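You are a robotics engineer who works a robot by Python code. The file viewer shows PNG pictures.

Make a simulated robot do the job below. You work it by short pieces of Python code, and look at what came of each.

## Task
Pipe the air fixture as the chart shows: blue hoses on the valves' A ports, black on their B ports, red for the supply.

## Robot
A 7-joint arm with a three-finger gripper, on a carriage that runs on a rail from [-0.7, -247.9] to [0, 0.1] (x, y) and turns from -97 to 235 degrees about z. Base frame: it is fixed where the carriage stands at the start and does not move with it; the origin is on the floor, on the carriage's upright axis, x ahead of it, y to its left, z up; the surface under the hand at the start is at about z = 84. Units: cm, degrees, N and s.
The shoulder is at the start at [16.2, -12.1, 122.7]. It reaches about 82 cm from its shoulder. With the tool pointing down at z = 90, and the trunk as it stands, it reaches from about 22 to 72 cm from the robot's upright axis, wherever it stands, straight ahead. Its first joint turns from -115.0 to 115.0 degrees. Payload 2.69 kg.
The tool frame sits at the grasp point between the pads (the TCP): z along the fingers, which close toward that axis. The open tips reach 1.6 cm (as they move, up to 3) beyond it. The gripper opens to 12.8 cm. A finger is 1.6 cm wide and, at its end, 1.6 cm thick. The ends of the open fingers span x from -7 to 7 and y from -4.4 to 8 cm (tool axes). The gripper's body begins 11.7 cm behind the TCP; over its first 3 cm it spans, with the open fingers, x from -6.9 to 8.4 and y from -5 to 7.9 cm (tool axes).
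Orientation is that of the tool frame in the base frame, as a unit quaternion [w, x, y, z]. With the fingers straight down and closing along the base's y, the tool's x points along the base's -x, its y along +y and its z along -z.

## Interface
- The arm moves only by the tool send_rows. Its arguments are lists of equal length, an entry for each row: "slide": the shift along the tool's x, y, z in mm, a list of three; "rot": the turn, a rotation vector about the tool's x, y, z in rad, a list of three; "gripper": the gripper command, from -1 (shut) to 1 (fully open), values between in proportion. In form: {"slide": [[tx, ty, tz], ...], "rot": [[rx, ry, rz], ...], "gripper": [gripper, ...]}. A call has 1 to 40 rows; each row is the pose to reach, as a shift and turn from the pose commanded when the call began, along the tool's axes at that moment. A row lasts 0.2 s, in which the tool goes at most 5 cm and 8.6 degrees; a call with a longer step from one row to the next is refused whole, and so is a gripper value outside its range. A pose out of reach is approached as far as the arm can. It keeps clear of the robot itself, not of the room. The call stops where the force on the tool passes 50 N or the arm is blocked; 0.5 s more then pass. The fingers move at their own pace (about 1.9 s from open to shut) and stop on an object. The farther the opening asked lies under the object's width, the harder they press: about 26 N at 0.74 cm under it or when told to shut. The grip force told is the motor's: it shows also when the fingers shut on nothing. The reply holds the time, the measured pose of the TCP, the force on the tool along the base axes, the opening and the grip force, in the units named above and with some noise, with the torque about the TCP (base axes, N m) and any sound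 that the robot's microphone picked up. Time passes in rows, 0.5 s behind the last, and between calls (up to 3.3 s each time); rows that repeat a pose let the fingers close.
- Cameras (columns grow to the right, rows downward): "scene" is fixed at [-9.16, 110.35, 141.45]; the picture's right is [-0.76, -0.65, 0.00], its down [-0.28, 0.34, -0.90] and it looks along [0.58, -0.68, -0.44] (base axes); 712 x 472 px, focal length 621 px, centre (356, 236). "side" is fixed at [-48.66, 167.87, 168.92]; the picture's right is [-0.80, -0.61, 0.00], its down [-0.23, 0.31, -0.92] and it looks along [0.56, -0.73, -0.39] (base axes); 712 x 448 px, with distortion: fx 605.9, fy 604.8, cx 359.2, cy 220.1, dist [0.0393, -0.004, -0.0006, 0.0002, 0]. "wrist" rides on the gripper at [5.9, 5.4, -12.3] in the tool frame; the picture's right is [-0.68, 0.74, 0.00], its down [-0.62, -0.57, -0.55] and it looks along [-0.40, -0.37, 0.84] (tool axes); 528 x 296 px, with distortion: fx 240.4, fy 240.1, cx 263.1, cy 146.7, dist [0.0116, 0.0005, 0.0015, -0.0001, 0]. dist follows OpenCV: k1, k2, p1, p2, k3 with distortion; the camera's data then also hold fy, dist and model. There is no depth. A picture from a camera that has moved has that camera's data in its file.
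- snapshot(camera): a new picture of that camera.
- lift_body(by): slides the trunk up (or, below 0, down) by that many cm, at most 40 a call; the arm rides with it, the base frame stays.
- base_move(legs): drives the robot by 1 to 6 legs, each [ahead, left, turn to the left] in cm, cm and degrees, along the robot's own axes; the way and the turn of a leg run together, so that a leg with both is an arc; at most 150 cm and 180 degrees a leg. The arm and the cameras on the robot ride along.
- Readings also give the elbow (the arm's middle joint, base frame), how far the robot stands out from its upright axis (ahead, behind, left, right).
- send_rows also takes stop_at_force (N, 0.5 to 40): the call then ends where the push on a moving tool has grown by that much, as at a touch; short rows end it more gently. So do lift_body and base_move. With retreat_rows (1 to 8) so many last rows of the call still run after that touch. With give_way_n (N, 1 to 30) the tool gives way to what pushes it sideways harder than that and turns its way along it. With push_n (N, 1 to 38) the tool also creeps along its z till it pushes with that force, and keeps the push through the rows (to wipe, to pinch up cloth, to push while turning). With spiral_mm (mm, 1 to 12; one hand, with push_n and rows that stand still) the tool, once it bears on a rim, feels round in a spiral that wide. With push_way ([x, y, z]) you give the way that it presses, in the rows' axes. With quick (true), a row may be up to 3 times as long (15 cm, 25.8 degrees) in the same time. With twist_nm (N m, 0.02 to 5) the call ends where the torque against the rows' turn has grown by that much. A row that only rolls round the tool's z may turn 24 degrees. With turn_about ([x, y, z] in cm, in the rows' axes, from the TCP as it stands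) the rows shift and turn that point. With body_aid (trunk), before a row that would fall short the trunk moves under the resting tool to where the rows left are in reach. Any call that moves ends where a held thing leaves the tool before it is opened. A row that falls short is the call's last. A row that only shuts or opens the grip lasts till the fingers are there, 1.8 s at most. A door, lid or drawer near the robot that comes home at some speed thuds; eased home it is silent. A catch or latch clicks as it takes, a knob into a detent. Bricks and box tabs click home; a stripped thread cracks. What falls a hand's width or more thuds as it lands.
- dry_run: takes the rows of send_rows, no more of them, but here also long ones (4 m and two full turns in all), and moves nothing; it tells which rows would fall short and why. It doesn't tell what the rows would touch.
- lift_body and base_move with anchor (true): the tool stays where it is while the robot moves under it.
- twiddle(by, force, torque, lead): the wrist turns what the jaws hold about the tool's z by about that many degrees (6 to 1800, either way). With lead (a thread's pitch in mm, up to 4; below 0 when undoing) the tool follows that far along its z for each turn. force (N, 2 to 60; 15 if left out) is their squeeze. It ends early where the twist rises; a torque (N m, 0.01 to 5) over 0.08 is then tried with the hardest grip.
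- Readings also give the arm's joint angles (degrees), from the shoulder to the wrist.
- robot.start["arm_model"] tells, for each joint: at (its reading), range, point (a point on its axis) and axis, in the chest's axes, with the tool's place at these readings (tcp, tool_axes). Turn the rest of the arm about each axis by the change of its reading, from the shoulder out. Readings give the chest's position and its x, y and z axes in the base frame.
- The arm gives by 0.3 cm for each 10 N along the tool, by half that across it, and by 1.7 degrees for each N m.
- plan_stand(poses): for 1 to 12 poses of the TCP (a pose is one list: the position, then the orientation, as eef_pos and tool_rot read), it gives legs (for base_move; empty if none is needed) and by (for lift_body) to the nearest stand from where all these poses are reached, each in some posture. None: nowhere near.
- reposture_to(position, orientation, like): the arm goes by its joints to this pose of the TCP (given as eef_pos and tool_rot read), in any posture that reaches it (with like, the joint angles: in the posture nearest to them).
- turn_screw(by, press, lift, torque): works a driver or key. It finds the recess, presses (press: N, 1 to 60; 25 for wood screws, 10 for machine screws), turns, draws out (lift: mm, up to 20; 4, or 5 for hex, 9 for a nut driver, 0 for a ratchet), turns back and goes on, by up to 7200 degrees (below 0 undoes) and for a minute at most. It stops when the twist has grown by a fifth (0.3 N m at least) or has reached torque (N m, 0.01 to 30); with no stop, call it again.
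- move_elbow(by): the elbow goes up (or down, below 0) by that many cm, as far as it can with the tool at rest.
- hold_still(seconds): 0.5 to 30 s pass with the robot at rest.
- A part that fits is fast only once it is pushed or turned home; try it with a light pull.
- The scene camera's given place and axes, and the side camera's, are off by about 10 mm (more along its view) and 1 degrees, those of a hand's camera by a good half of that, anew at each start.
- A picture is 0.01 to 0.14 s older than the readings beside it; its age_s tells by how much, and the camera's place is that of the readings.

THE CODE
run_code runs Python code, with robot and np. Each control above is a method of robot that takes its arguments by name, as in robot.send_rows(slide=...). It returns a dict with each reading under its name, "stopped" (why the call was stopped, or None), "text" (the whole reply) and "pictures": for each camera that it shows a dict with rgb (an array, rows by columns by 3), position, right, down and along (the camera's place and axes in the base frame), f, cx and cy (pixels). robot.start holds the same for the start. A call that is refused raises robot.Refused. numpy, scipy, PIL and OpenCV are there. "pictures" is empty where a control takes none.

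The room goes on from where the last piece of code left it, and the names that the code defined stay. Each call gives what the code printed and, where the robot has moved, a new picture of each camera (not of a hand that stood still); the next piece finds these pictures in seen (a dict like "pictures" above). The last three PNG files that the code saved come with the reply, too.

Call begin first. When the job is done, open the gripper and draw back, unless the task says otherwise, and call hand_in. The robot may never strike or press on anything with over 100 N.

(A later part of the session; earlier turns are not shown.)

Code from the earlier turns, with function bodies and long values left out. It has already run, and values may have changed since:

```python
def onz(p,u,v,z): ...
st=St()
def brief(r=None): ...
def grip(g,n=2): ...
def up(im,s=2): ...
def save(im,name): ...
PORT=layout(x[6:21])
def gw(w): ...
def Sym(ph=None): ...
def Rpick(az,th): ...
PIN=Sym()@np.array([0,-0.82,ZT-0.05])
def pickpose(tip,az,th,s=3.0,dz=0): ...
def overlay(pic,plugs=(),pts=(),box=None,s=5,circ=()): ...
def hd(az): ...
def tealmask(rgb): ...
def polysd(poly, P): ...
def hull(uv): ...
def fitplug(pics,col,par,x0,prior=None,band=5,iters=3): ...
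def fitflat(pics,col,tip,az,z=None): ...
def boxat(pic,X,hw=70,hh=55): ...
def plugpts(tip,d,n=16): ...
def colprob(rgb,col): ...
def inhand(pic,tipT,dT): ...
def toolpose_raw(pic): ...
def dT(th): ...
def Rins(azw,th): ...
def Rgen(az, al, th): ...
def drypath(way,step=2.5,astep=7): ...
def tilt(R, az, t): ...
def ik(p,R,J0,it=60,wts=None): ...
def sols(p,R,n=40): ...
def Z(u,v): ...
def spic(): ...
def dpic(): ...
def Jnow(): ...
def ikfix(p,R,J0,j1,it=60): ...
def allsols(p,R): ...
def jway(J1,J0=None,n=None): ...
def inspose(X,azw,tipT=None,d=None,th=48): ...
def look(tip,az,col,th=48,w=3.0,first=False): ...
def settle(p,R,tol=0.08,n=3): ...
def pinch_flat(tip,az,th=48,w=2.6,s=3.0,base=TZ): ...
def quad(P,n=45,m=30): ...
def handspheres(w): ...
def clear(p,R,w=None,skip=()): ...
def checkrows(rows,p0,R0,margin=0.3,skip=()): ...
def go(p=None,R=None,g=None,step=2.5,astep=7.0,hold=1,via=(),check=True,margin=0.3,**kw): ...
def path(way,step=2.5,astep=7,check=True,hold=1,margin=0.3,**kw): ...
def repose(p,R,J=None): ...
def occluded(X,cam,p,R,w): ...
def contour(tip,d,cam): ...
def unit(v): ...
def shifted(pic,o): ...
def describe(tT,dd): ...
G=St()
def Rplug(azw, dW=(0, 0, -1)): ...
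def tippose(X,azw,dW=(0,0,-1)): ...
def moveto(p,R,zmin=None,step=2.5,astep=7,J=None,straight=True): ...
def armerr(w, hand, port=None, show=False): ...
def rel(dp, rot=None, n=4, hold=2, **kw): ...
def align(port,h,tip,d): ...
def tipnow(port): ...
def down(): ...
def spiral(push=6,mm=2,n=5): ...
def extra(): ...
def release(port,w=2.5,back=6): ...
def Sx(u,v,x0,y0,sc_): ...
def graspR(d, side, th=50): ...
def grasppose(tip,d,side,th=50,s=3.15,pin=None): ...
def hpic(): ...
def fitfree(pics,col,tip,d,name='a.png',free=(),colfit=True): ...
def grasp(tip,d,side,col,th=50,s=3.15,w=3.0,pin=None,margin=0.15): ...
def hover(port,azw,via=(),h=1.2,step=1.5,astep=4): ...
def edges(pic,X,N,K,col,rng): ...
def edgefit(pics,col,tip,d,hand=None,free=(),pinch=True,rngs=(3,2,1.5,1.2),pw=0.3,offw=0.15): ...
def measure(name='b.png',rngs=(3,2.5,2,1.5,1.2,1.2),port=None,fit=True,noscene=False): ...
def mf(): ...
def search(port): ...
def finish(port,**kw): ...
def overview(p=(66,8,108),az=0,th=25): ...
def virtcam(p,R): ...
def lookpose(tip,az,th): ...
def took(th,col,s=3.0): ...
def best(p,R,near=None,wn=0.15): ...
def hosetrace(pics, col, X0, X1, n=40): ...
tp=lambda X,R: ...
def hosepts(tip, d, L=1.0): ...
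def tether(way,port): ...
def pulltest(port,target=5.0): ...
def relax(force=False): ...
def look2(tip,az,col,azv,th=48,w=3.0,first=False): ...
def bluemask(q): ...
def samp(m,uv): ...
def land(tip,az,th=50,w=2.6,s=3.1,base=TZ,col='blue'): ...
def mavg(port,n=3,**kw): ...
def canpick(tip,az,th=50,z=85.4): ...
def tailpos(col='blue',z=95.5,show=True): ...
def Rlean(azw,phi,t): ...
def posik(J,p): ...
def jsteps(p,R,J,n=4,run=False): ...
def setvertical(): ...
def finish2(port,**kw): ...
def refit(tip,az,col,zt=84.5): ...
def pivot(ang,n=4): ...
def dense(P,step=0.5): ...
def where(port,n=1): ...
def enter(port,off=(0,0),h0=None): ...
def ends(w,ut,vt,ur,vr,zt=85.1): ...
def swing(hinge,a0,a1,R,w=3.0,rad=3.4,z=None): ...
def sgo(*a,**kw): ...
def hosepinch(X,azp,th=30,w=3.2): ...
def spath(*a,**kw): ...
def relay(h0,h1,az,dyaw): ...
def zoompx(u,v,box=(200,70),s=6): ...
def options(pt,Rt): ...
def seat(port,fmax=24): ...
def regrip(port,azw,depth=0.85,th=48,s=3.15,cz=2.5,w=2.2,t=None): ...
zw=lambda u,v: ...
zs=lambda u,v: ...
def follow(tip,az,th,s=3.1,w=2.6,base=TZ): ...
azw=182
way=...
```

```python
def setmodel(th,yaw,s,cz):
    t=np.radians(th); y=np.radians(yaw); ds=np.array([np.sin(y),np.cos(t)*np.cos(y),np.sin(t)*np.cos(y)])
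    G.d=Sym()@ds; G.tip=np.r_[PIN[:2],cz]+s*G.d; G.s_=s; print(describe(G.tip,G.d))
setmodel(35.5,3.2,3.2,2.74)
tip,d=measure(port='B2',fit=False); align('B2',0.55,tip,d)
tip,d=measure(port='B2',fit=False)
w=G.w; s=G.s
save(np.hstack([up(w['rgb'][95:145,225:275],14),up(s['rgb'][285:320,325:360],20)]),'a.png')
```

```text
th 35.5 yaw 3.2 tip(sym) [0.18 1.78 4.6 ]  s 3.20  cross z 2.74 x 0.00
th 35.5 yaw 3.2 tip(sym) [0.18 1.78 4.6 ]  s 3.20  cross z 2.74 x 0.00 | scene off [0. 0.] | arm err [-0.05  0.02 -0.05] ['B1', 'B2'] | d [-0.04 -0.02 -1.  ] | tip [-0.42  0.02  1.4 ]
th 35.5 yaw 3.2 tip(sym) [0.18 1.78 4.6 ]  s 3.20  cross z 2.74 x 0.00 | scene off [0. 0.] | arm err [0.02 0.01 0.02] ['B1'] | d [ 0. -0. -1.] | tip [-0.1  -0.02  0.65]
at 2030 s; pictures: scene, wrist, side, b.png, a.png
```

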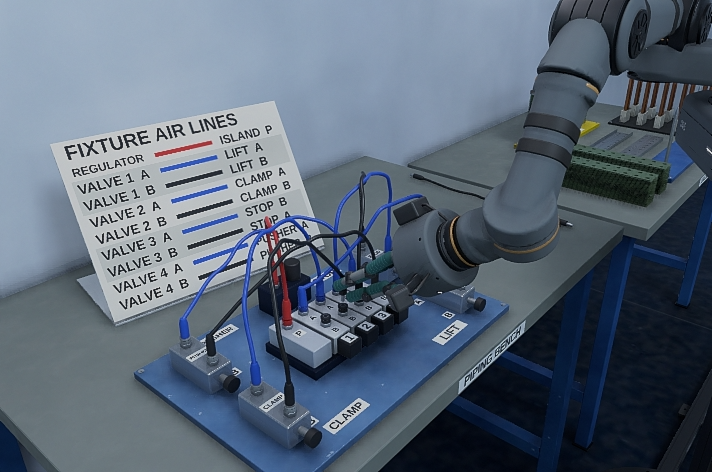

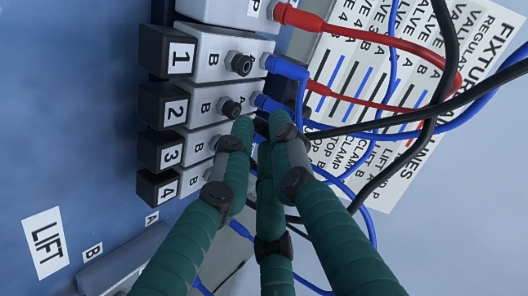

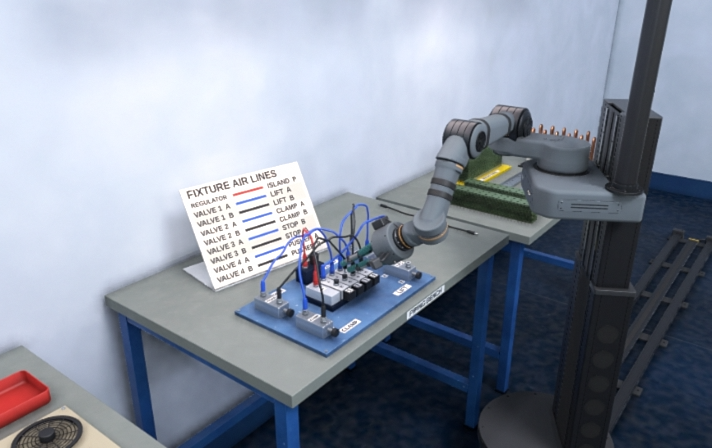

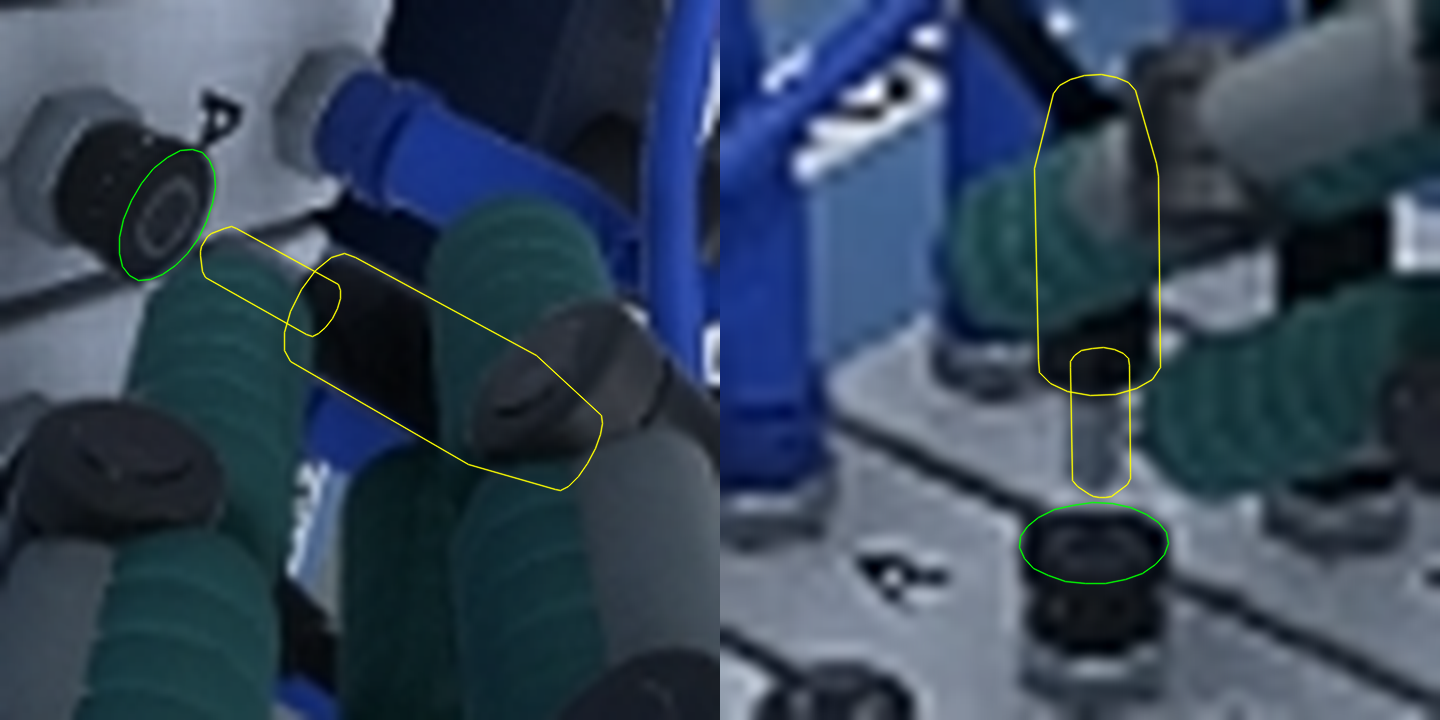

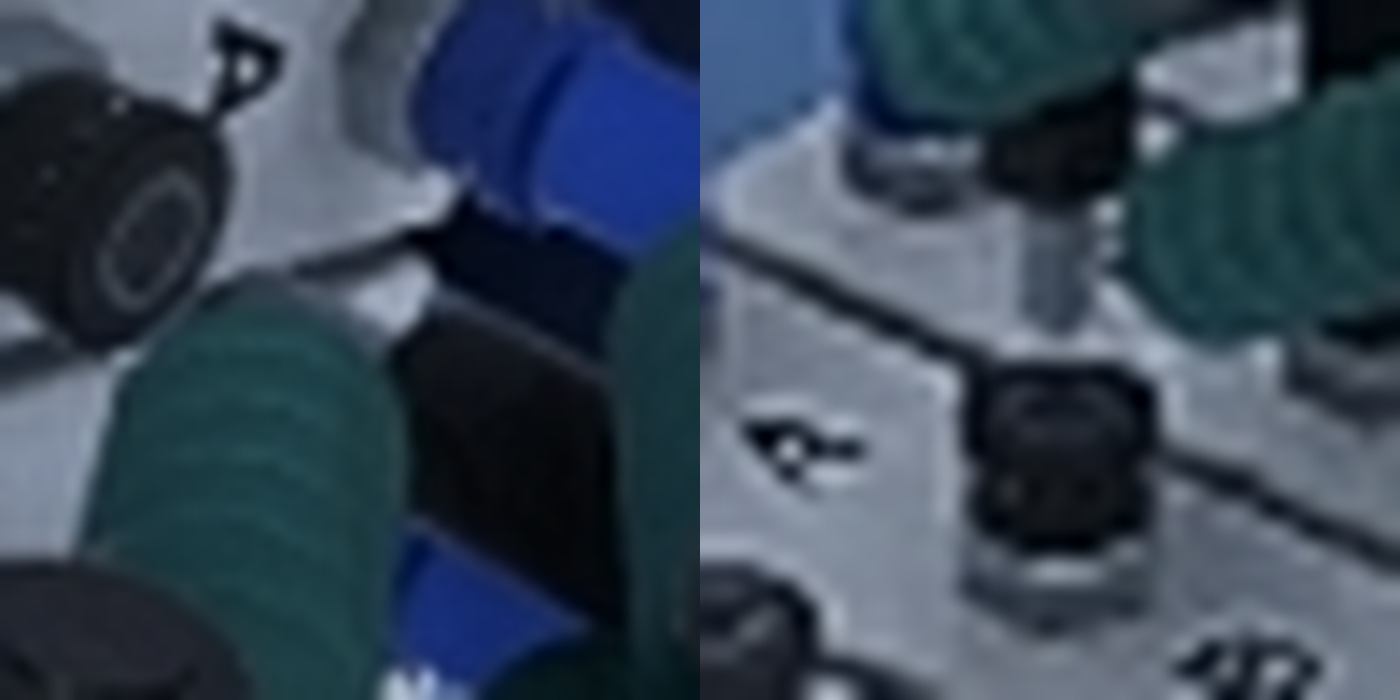

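```python
ok=search('B2'); brief(); tip,d=measure(port='B2',fit=False)
```

```text
aligned [ 0.03 -0.07  0.36] ['B1']
  [-0.1  -0.09  0.17] [-0.24 -0.32 -0.11] []
  [-0.09 -0.04  0.11] [-0.02 -0.22 -0.46] ['B1']
  [ 0.02 -0.05 -0.05] [-0.42 -1.09  2.14] ['B1']
aligned [0.03 0.   0.48] ['B1']
  [-0.13  0.05  0.37] [-0.06  0.41 -0.09] ['B1']
  [-0.09 -0.14  0.1 ] [-0.29 -0.38 -0.23] []
  [ 0.05 -0.1  -0.04] [ 0.05 -0.29  0.  ] ['B1']
  [-0.03 -0.23 -0.17] [ 0.49 -0.86  3.94] []
aligned [0.15 0.13 0.48] ['B1']
  [-0.04  0.01  0.32] [-0.09  0.   -0.25] []
  [ 0.12 -0.02  0.12] [ 0.47 -0.23 -0.21] []
  [ 0.06  0.02 -0.11] [-0.08 -0.16  0.04] ['B1']
  [-0.02 -0.2  -0.2 ] [-0.1   0.15  0.75] []
  [-0.14 -0.02 -0.31] [-1.09 -0.78  2.82] ['B1']
  [-0.02 -0.05 -0.44] [-1.16 -1.11  3.87] ['B1']
in at [-0.04  0.08]
pos [41.92 50.94 95.05] z [ 0.82  0.04 -0.57] x [-0.5   0.53 -0.68] F [-1.8, -0.6, 4.2] T [-0.03, -0.06, -0.01] w 1.58 ff 25.7 stop None J [18.7, -80.1, 80.9, 68.8, -90.5, 70.3, 158.7]
th 35.5 yaw 3.2 tip(sym) [0.18 1.78 4.6 ]  s 3.20  cross z 2.74 x 0.00 | scene off [0. 0.] | arm err [-0.02 -0.02 -0.02] ['B1'] | d [ 0.  0. -1.] | tip [-0.07  0.03 -0.44]
at 2064 s; pictures: scene, wrist, side, b.png
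```

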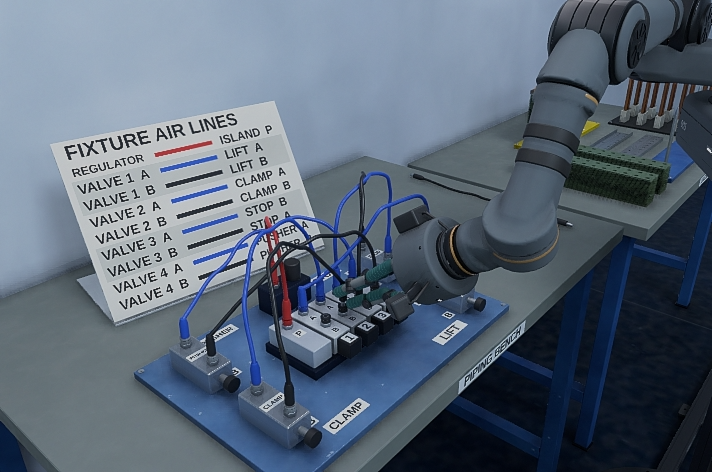

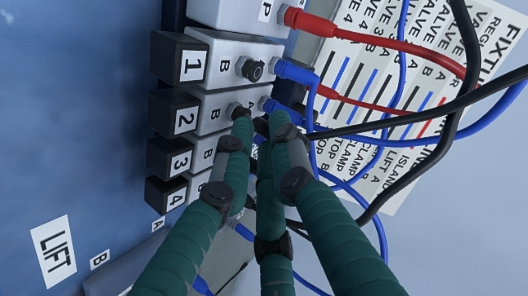

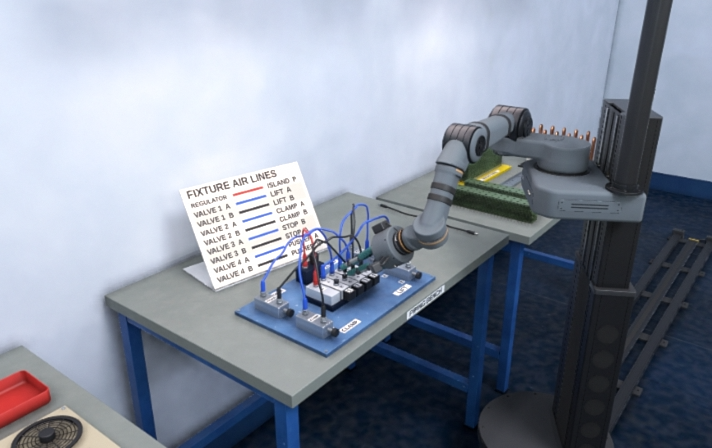

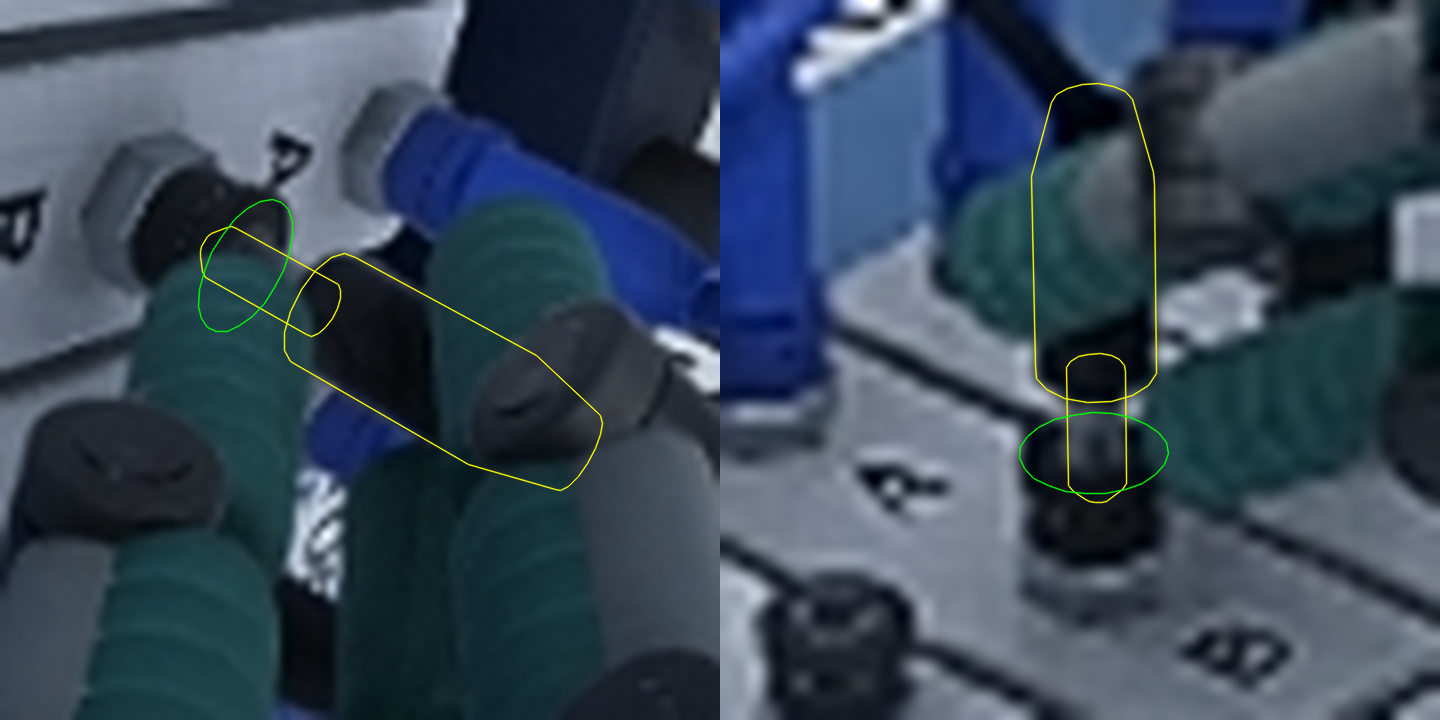

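```python
for k in range(5):
    F=mf(); lat=np.clip(F[:2]*0.025,-0.06,0.06)
    rel([lat[0],lat[1],-0.15],n=1,hold=3); e=where('B2'); F=mf(); print(e,F,st.r['width'])
    if e[2]<-0.78 or F[2]>7: break
F=mf(); rel([0,0,F[2]*0.025],n=1,hold=3); print(where('B2'),mf())
p,R=regrip('B2',182,depth=0.8,th=45,s=3.2,cz=2.55)
print(drypath([(p,R),(p-[0,0,1.5],R)],0.5,2)[:200])
```

```text
[-0.12  0.04 -0.48] [-0.2  -0.47  5.08] 1.58
[-0.03  0.03 -0.75] [-1.01 -1.13  3.73] 1.58
[-0.06  0.03 -0.77] [-0.15  0.04  5.52] 1.58
[-0.05 -0.01 -0.85] [ 0.23 -0.54  7.49] 1.58
[-0.1   0.01 -0.82] [ 0.16 -0.4   3.65]
move [0.5  0.05 0.39] seated clear [(0.35, 'B2'), (0.64, 'island'), (0.7, 'B3')] open clear [(0.52, 'B3'), (0.66, 'B2'), (1.31, 'island')]
every row is in reach
at 2069 s; pictures: scene, wrist, side
```

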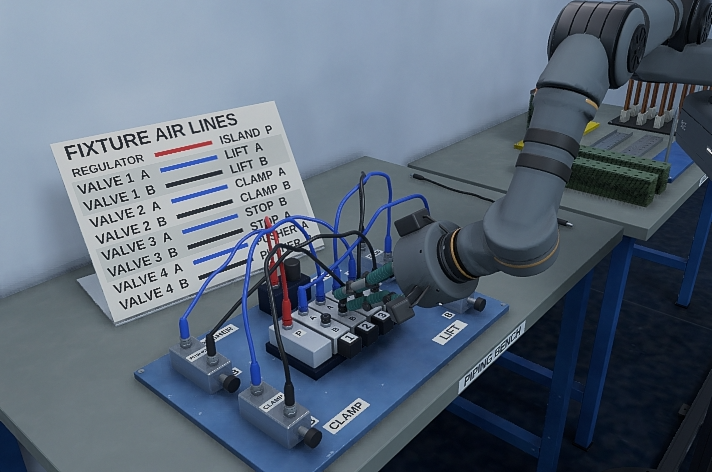

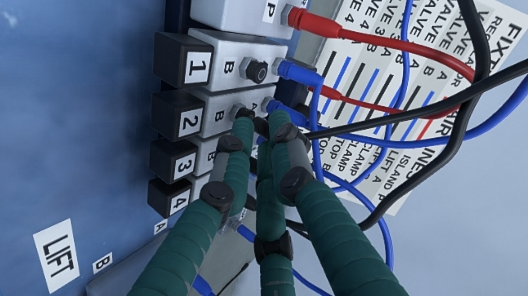

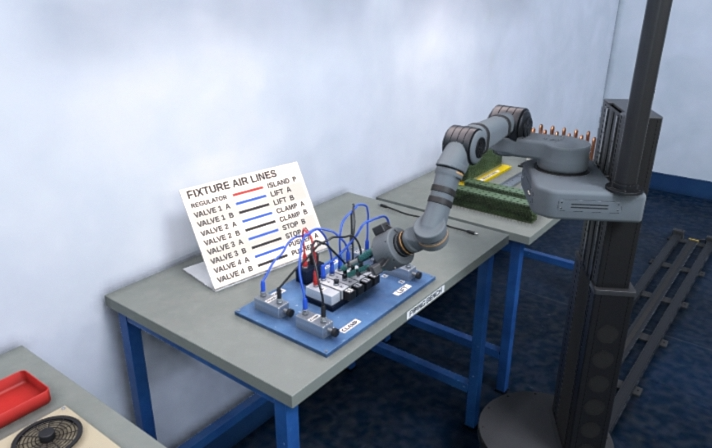

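```python
F=mf(); rel([0,0,F[2]*0.035],n=1,hold=2)
grip(gw(2.2),2)
sgo(p,R,step=0.2,astep=2,hold=2,check=False,stop_at_force=4); settle(p,R,tol=0.08,n=2); w1=hpic(); brief()
grip(-1,3); brief(); print(mf())
w2=hpic(); vv=(PORT['B2']-[0,0,0.8]-G.t,np.array([0,0,-1.]))
save(np.hstack([overlay(w1,[vv],box=(215,85,305,175),s=7),overlay(w2,[inhand(w2,G.tip,G.d)],box=(215,85,305,175),s=7)]),'a.png')
```

```text
pos [42.46 50.92 94.99] z [ 0.71  0.03 -0.71] x [-0.63  0.48 -0.61] F [0.4, 0.2, -0.3] T [-0.01, -0.01, -0.02] w 2.18 ff 0.1 stop None J [19.7, -76.5, 75.1, 71.6, -80.5, 60.2, 149.6]
pos [42.51 50.91 95.02] z [ 0.7   0.02 -0.71] x [-0.63  0.48 -0.61] F [1.2, 0.6, 1.3] T [0.04, -0.07, -0.03] w 1.6 ff 25.3 stop None J [19.3, -76.0, 74.9, 71.5, -80.0, 60.1, 148.9]
[ 0.78 -0.05  0.6 ]
at 2074 s; pictures: scene, wrist, side, a.png
```

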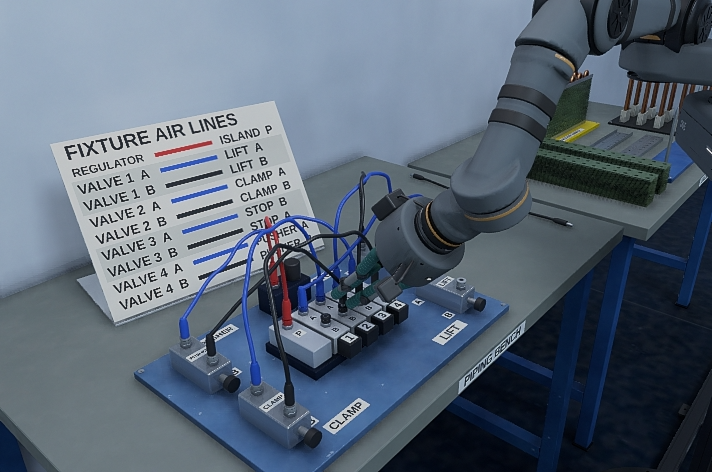

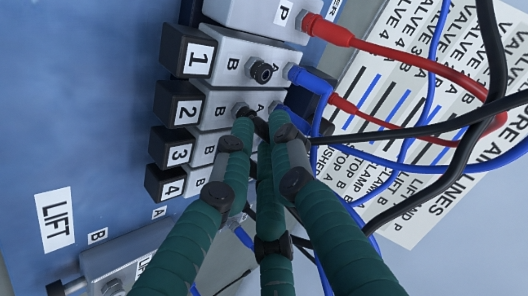

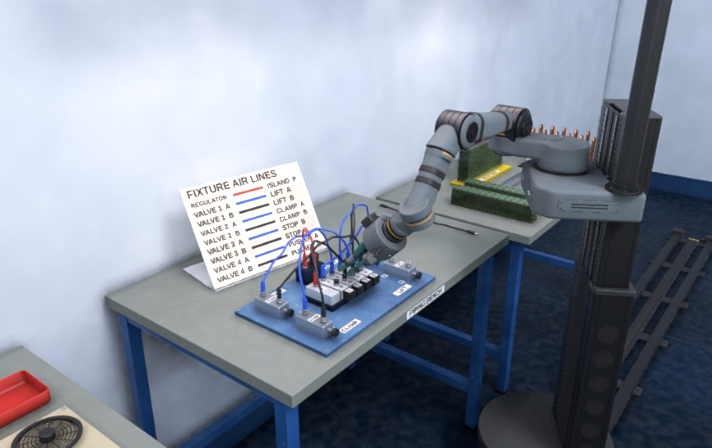

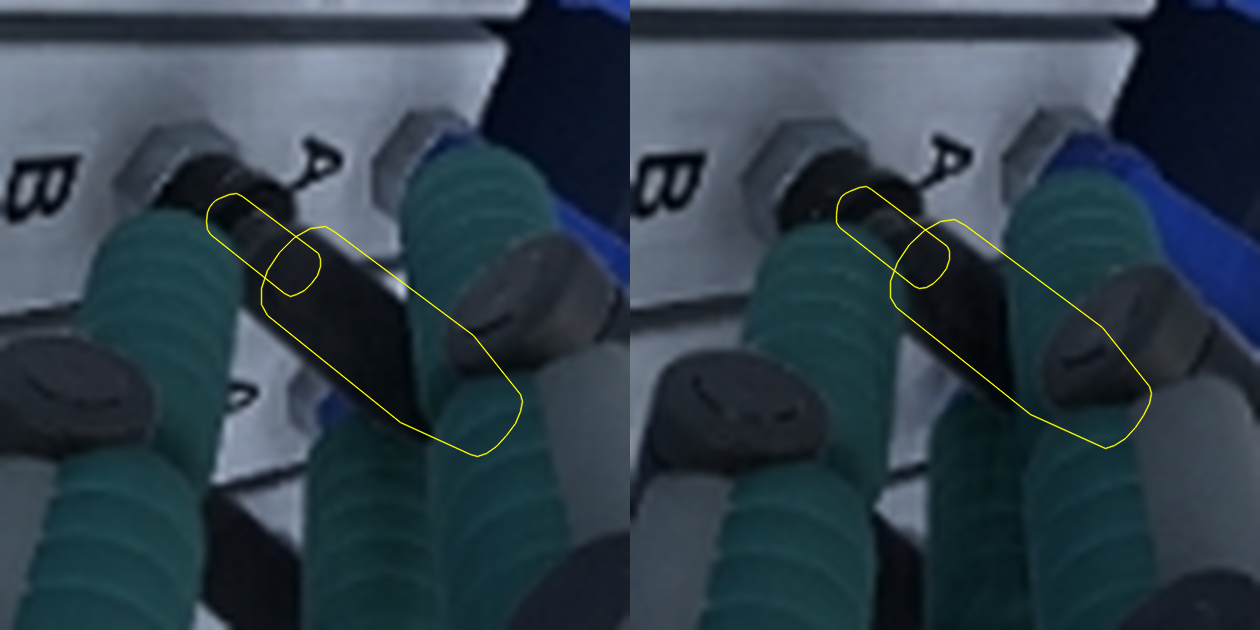

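```python
finish2('B2',w=2.3,back=5)
```

```text
[ 0.09  0.11 -0.69] [ 0.79 -0.62  7.38] 1.6 []
  [ 0.13  0.1  -0.78] [ 1.76 -1.32 10.31] 1.6 []
  [ 0.11  0.1  -0.82] [ 1.49 -1.61 12.47] 1.6 []
  [ 0.1   0.14 -0.89] [ 0.79 -1.91 15.25] 1.6 []
  [ 0.21  0.07 -1.28] [ 1.41 -1.72 14.63] 1.6 ['heard: snap']
th 45.0 yaw -0.0 tip(sym) [-0.    1.44  4.81]  s 3.20  cross z 2.55 x 0.00 | scene off [0. 0.] | arm err [-0.02  0.05 -0.04] ['B1'] | d [ 0.01  0.01 -1.  ] | tip [ 0.21  0.07 -1.28]
unloaded [ 0.12  0.1  -1.22] [ 1.09 -0.03  0.32]
pull [ 0.16  0.08 -1.13] [-0.62 -1.04 -6.34] []
holds True
open 2.21 [0.23, -0.12, -0.69] []
pos [39.13 50.62 98.1 ] z [ 0.7   0.02 -0.71] x [-0.63  0.48 -0.61] F [0.1, -0.5, -0.1] T [0.04, -0.02, 0.0] w 2.21 ff 0.0 stop None J [19.6, -80.8, 69.4, 75.9, -77.4, 63.5, 148.1]
at 2086 s; pictures: scene, wrist, side, b.png
```

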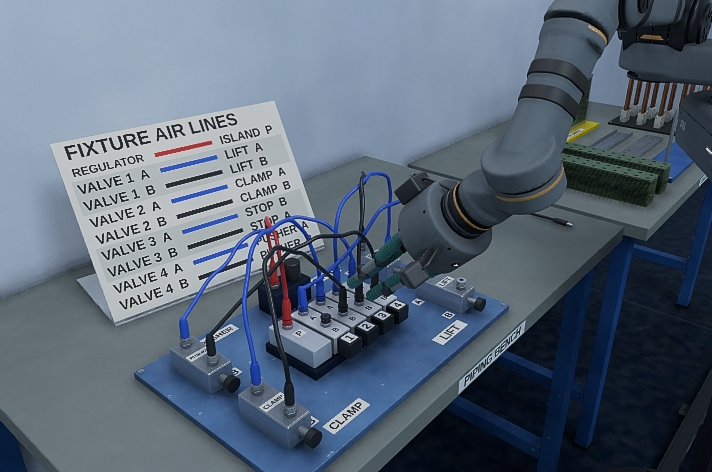

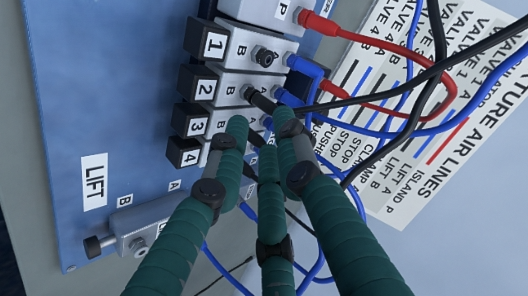

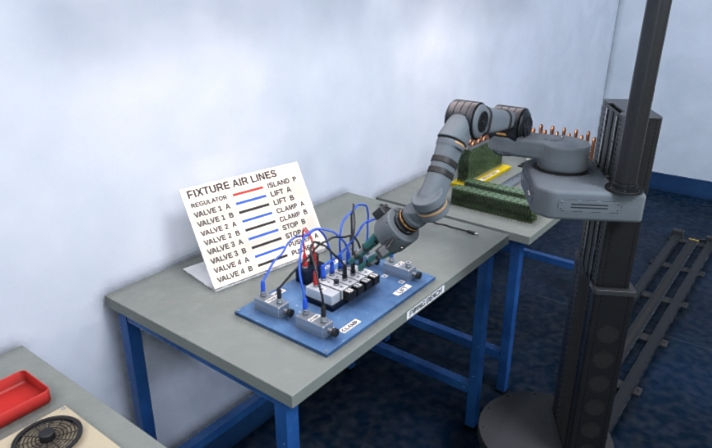

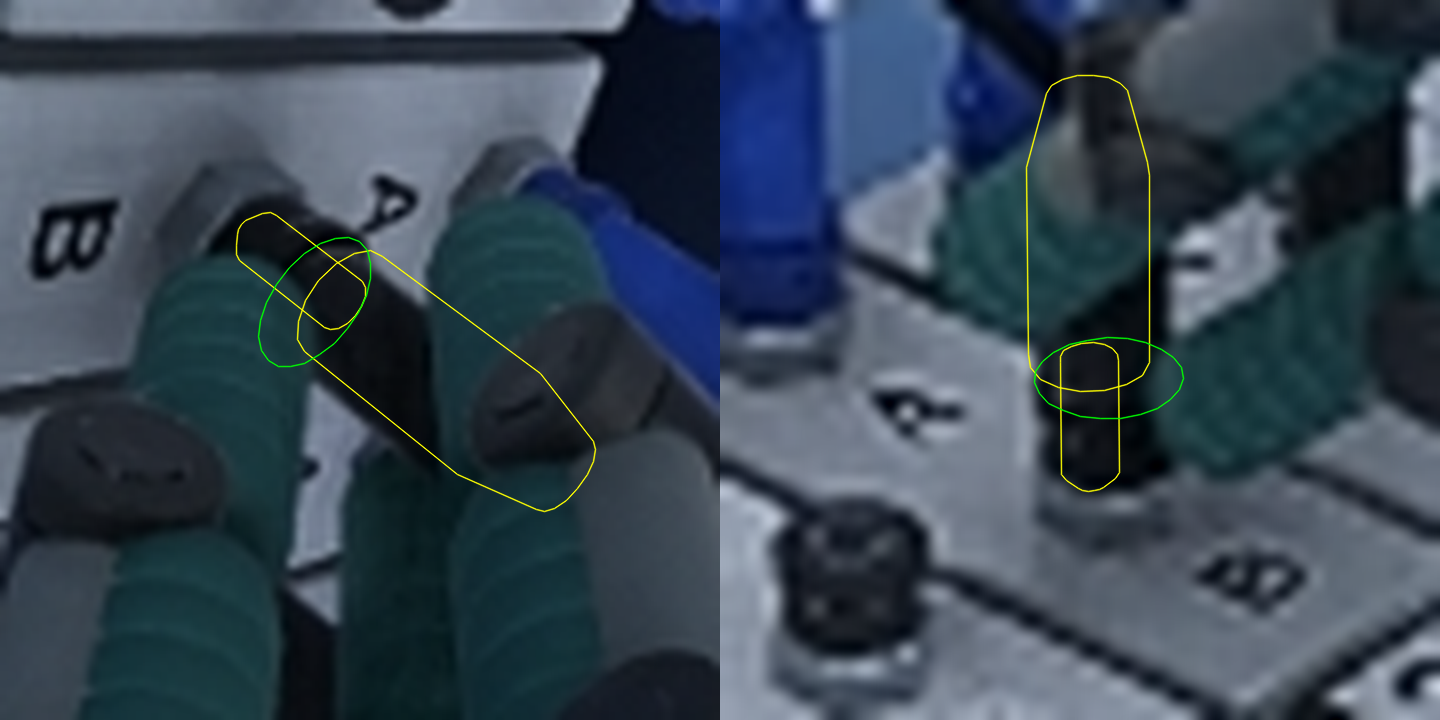

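```python
sgo(st.p-5*st.R[:,2],step=1,stop_at_force=4)
tipK=np.array([35,-11,84.5])
pl,Rl=lookpose(tipK,180,44); print(pl,clear(pl,Rl)[:3])
st.g=gw(2.6)
way=[(np.array([31,46,110.]),Rpick(185,-30)),(np.array([33,25,112.]),Rpick(185,0)),(np.array([37,2,106.]),Rpick(183,25)),(pl+[0,0,4],Rl),(pl,Rl)]
print(drypath(way,2,5)[:400]); spath(way,step=1.8,astep=5,hold=3); brief()
w=hpic(); t1,a1,e=fitflat([w],'black',tipK,180); print(t1,a1,e)
bx=boxat(w,t1-2.5*hd(a1),50,40); print(bx)
save(overlay(w,[(t1,hd(a1))],box=bx,s=9),'a.png')
```

```text
[ 44.42 -12.    91.16] [(3.49, 'table2'), (4.07, 'table'), (32.36, 'plate')]
every row is in reach
pos [ 44.58 -11.9   91.2 ] z [-0.69 -0.   -0.72] x [-0.63  0.5   0.6 ] F [-0.2, -0.7, 0.1] T [-0.01, 0.0, 0.02] w 2.55 ff 0.1 stop None J [58.1, -18.2, 83.3, 60.8, -35.3, 94.9, -4.4]
[ 35.32 -10.79  84.5 ] 178.62569117441285 0.35039123146934437
(212, 47, 312, 127)
at 2099 s; pictures: scene, wrist, side, a.png
```

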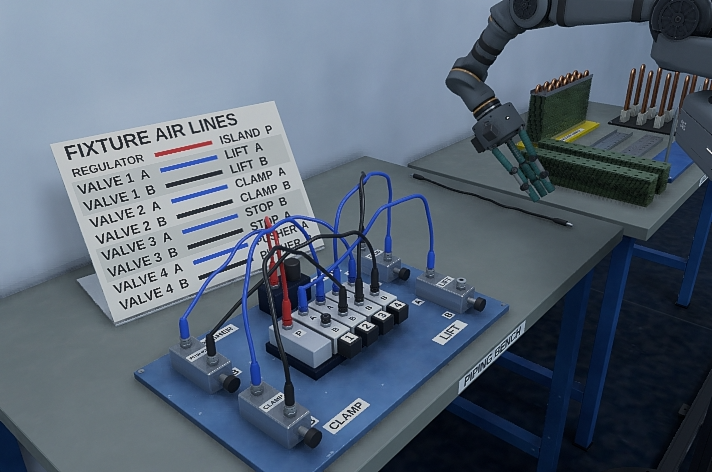

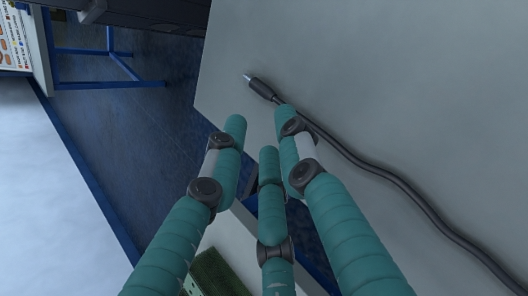

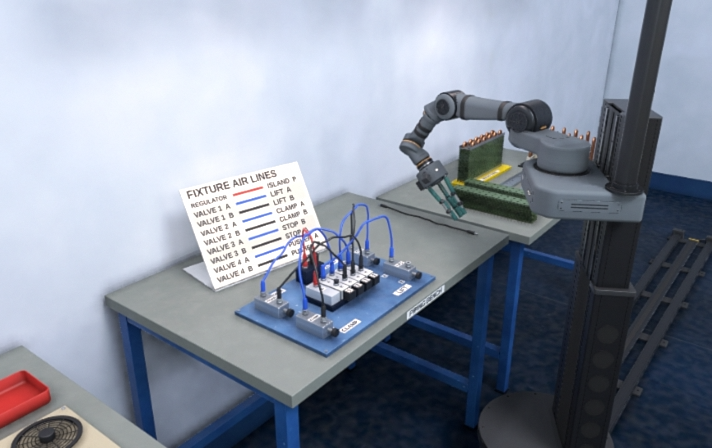

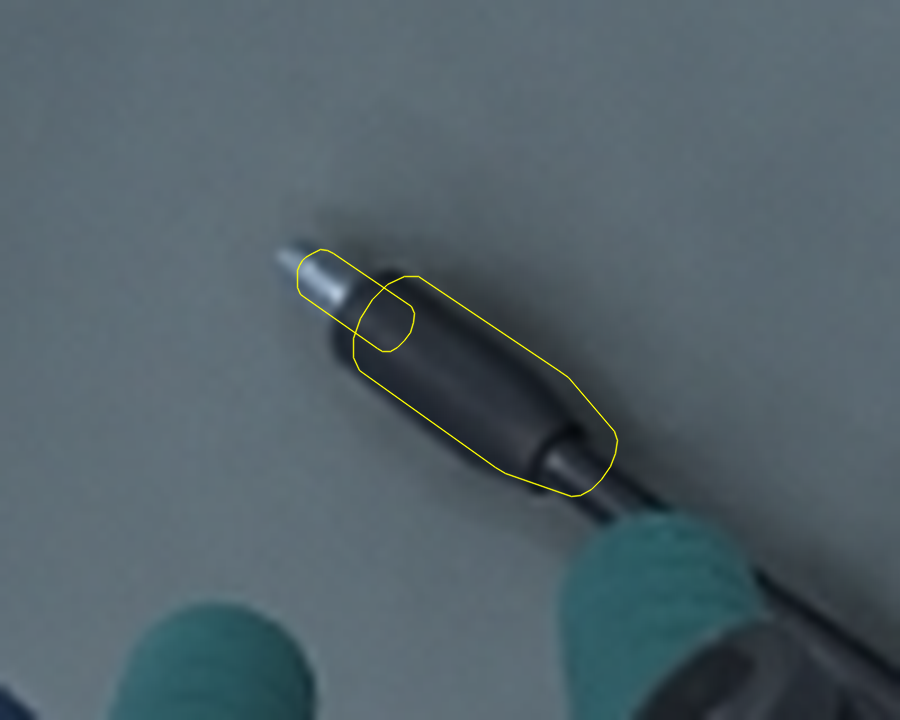

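```python
t0=onz(w,*zoompx(292,263,bx[:2],9),84.5); r0=onz(w,*zoompx(558,460,bx[:2],9),84.5); a0=np.degrees(np.arctan2(*(t0-r0)[1::-1]))%360; print(t0,r0,a0,np.linalg.norm(t0-r0))
tipK=(t0+r0)/2+2.22*hd(a0)
print(clear(*pickpose(tipK,a0,44,3.2),2.5)[:3])
ok=land(tipK,a0,44,2.5,3.2,col='black'); brief()
```

```text
[ 35.07 -10.85  84.5 ] [ 39.39 -11.07  84.5 ] 177.03022684874895 4.3267852885574065
[(0.04, 'table'), (3.1, 'table2'), (30.02, 'plate')]
STOPPED stopped in row 8: the force on the tool changed by as much as was asked; the commanded pose now lies on the row's line, as far along as the tool got
touch at [ 39.69 -10.97  87.46] expected [ 39.64 -11.08] 87.29
pos [ 39.69 -10.96  87.45] z [-0.69  0.04 -0.72] x [-0.6   0.53  0.6 ] F [0.3, 0.4, 5.5] T [0.03, 0.01, 0.03] w 2.52 ff 0.0 stop None J [63.9, -24.7, 82.8, 73.9, -26.9, 79.3, 5.2]
at 2105 s; pictures: scene, wrist, side, a.png
```

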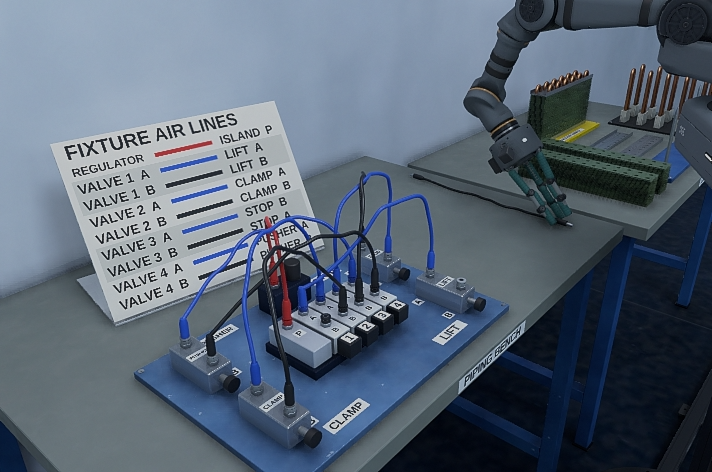

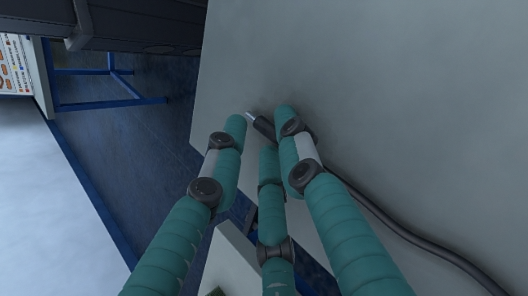

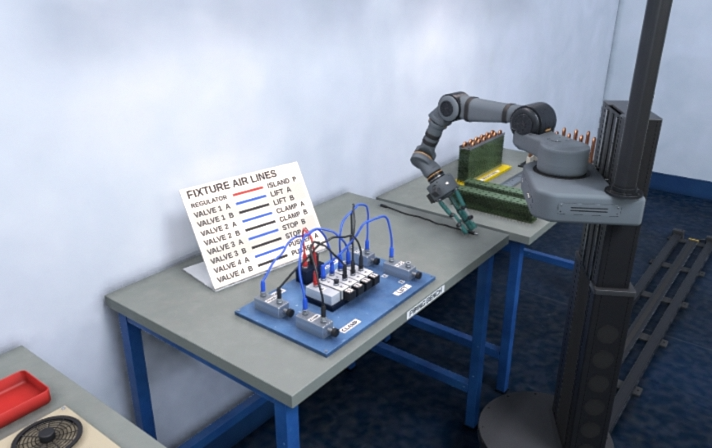

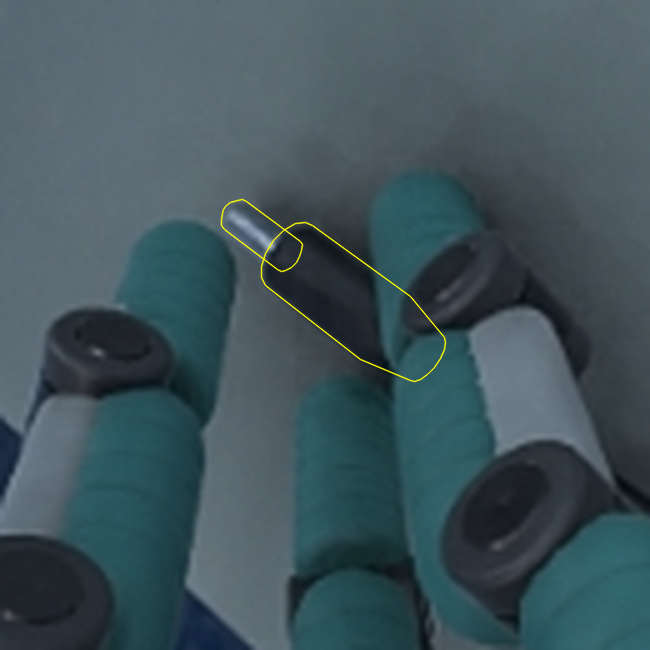

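```python
grip(-1,3); brief()
sgo(st.p+[1.5,1.0,4],step=0.7,hold=2,check=False); brief()
tip,d=measure()
for azw in (120,140,160,175,190,205):
    p_,R_=tippose(PORT['LB']-[0,0,1.6],azw); print(azw,clear(p_,R_)[:4],[np.round(J) for J in allsols(p_,R_) if J[5]>0][::2])
```

```text
pos [ 39.64 -11.08  87.11] z [-0.69  0.04 -0.72] x [-0.6   0.53  0.6 ] F [-0.3, -0.7, 0.1] T [-0.01, 0.04, -0.02] w 1.66 ff 25.8 stop None J [63.9, -24.6, 83.1, 73.9, -26.9, 79.1, 5.2]
pos [ 41.08 -10.    91.27] z [-0.69  0.04 -0.72] x [-0.6   0.53  0.6 ] F [0.0, -0.2, 0.7] T [-0.01, 0.01, 0.0] w 1.66 ff 25.5 stop None J [62.6, -24.5, 77.0, 76.1, -27.7, 84.0, 3.6]
th 43.8 yaw 3.1 tip(sym) [0.15 1.57 5.11]  s 3.32  cross z 2.81 x -0.03 | scene off [-0.92 -0.61] | arm err [0. 0. 0.] [] | d [-1. -0.  0.] | tip [36.46 -9.9  88.57]
120 [(0.55, 'LB'), (0.91, 'cylL'), (2.14, 'rodL'), (3.46, 'LA')] [array([ 15., -69.,  78.,  68., -53.,  91., 167.])]
140 [(0.55, 'LB'), (0.91, 'cylL'), (1.89, 'rodL'), (3.91, 'LA')] [array([ -75.,   47.,   66.,  107.,  -91.,   55., -169.]), array([ -45.,    4.,   65.,  117.,  -84.,   53., -157.]), array([ -15.,  -40.,   66.,  110.,  -67.,   57., -165.]), array([  45., -106.,   84.,   52.,  -63.,   97.,  153.])]
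160 [(0.55, 'LB'), (0.91, 'cylL'), (1.81, 'rodL'), (4.4, 'LA')] [array([ -75.,   48.,   65.,  128., -129.,   59., -145.]), array([ -45.,    0.,   66.,  135., -119.,   56., -132.]), array([ -15.,  -48.,   65.,  128.,  -92.,   50., -141.]), array([  15.,  -84.,   66.,  109.,  -72.,   57., -167.])]
175 [(0.55, 'LB'), (0.91, 'cylL'), (1.81, 'rodL'), (4.77, 'LA')] [array([ -75.,   53.,   67.,  140., -159.,   76., -142.]), array([   0.,  -72.,   65.,  132., -104.,   51., -134.]), array([  30., -103.,   66.,  112.,  -84.,   55., -163.])]
190 [(0.55, 'LB'), (0.91, 'cylL'), (1.81, 'rodL'), (4.79, 'LA')] [array([  15.,  -92.,   66.,  136., -119.,   56., -129.]), array([  45., -117.,   65.,  118., -104.,   54., -156.])]
205 [(0.55, 'LB'), (0.91, 'cylL'), (1.81, 'rodL'), (4.41, 'LA')] [array([  30., -105.,   68.,  140., -139.,   66., -130.]), array([  60., -127.,   65.,  124., -131.,   58., -150.])]
at 2109 s; pictures: scene, wrist, side, b.png
```

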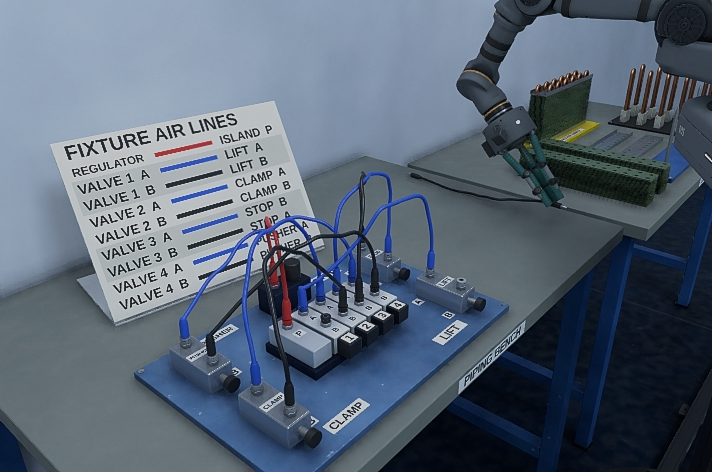

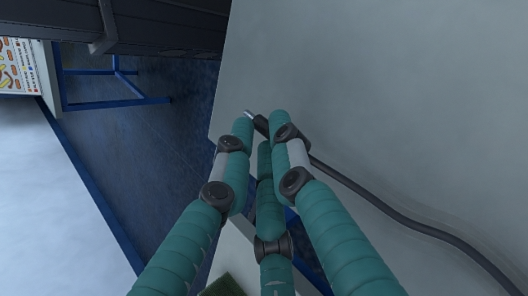

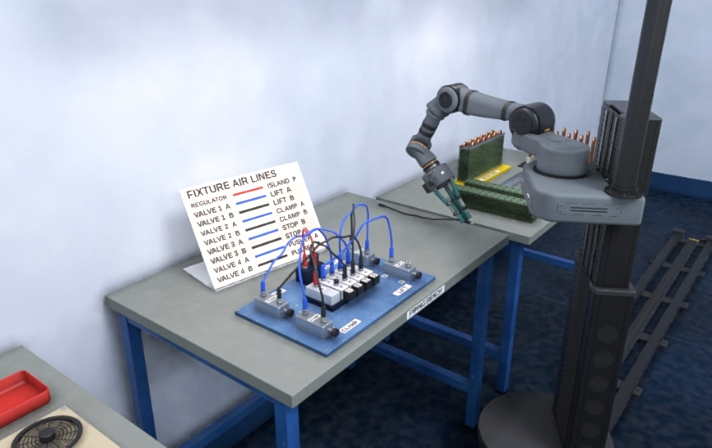

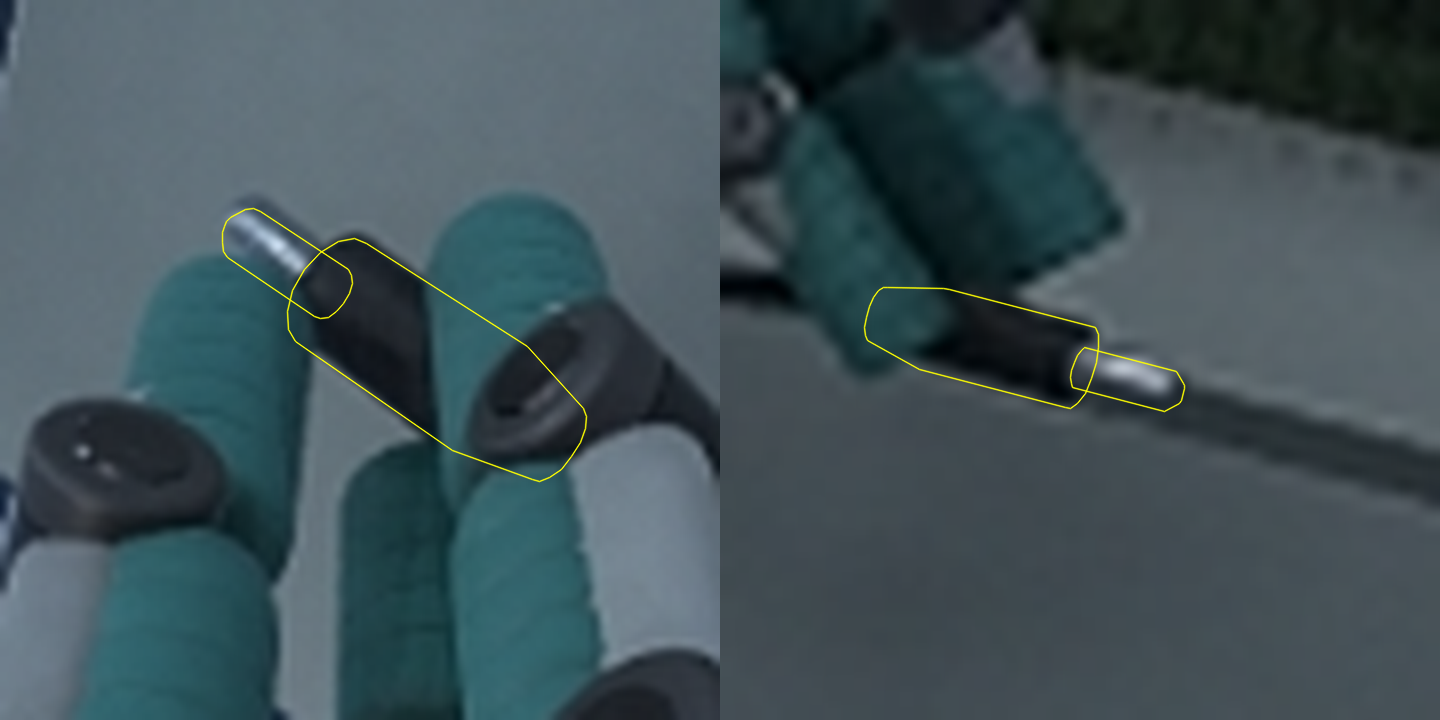

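```python
for azw in (150,160,170,180):
    way=[(np.array([42,-3,99.]),Rpick(172,25)),(np.array([39,10,104.]),Rpick(150,5)),(np.array([36,24,104.]),Rpick(145,-12)),(np.array([34,32,101.]),Rpick(azw-5,-35)),tippose(PORT['LB']+[0,0,2],azw),tippose(PORT['LB']-[0,0,2.2],azw)]
    print(azw,drypath(way,2,5)[:200],[np.round(J) for J in allsols(*way[-1]) if J[5]>0 and J[6]>0])
```

```text
150 every row is in reach [array([  45., -110.,   78.,   68.,  -63.,   83.,  162.]), array([  60., -122.,   87.,   46.,  -67.,   95.,  147.])]
160 every row is in reach [array([  60., -125.,   79.,   67.,  -68.,   79.,  158.])]
170 every row is in reach [array([  60., -127.,   74.,   83.,  -74.,   67.,  169.])]
180 every row is in reach []
at 2109 s; pictures: scene, wrist, side
```

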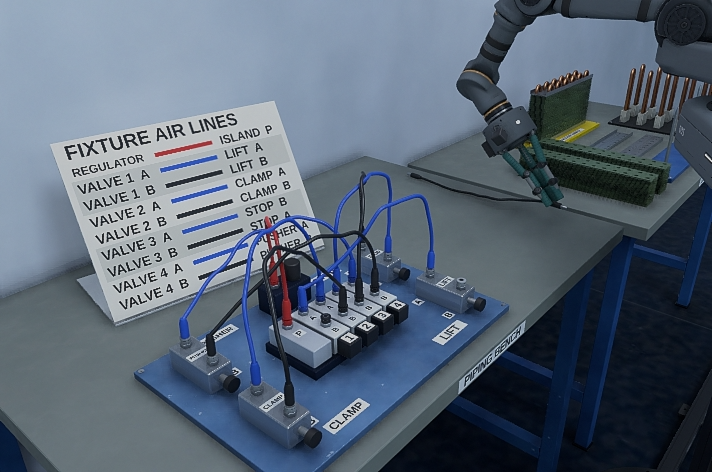

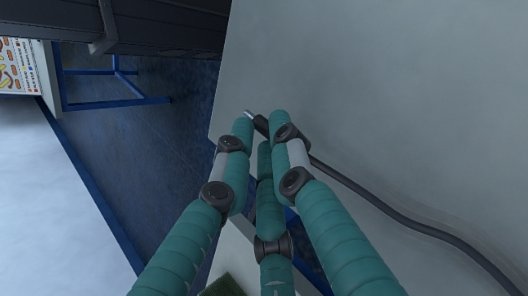

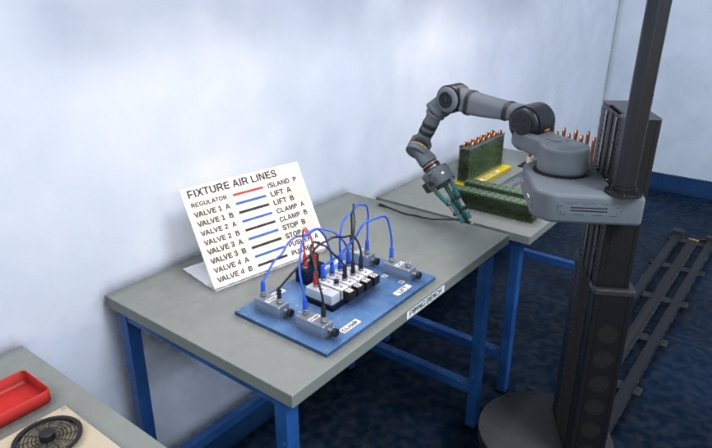

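```python
azw=160
way=[(np.array([42,-3,99.]),Rpick(170,25)),(np.array([39,10,104.]),Rpick(140,5)),(np.array([35,23,104.]),Rpick(125,-8)),(np.array([33,31,101.]),Rlean(145,-75,15)),tippose(PORT['LB']+[0,0,1.8],azw)]
print(drypath(way+[tippose(PORT['LB']-[0,0,2.2],azw)],2,5)[:200],[clear(*x)[0] for x in way])
spath(way,step=1.0,astep=3,hold=4); brief()
tip,d=measure(port='LB')
```

```text
every row is in reach [(11.82, 'table'), (16.89, 'table'), (12.17, 'LA'), (7.31, 'LB'), (3.09, 'LB')]
pos [33.87 32.97 96.74] z [ 0.68 -0.25 -0.7 ] x [-0.35  0.73 -0.59] F [0.0, -0.6, -0.3] T [-0.01, 0.02, 0.01] w 1.66 ff 26.0 stop None J [49.4, -115.9, 67.3, 83.2, -66.8, 75.1, 164.1]
th 42.5 yaw -0.4 tip(sym) [-0.02  1.62  5.03]  s 3.32  cross z 2.79 x 0.00 | scene off [-0.04 -0.15] | arm err [-0.1  -0.06 -0.  ] ['LB'] | d [-0.    0.07 -1.  ] | tip [0.12 0.29 1.75]
at 2122 s; pictures: scene, wrist, side, b.png
```

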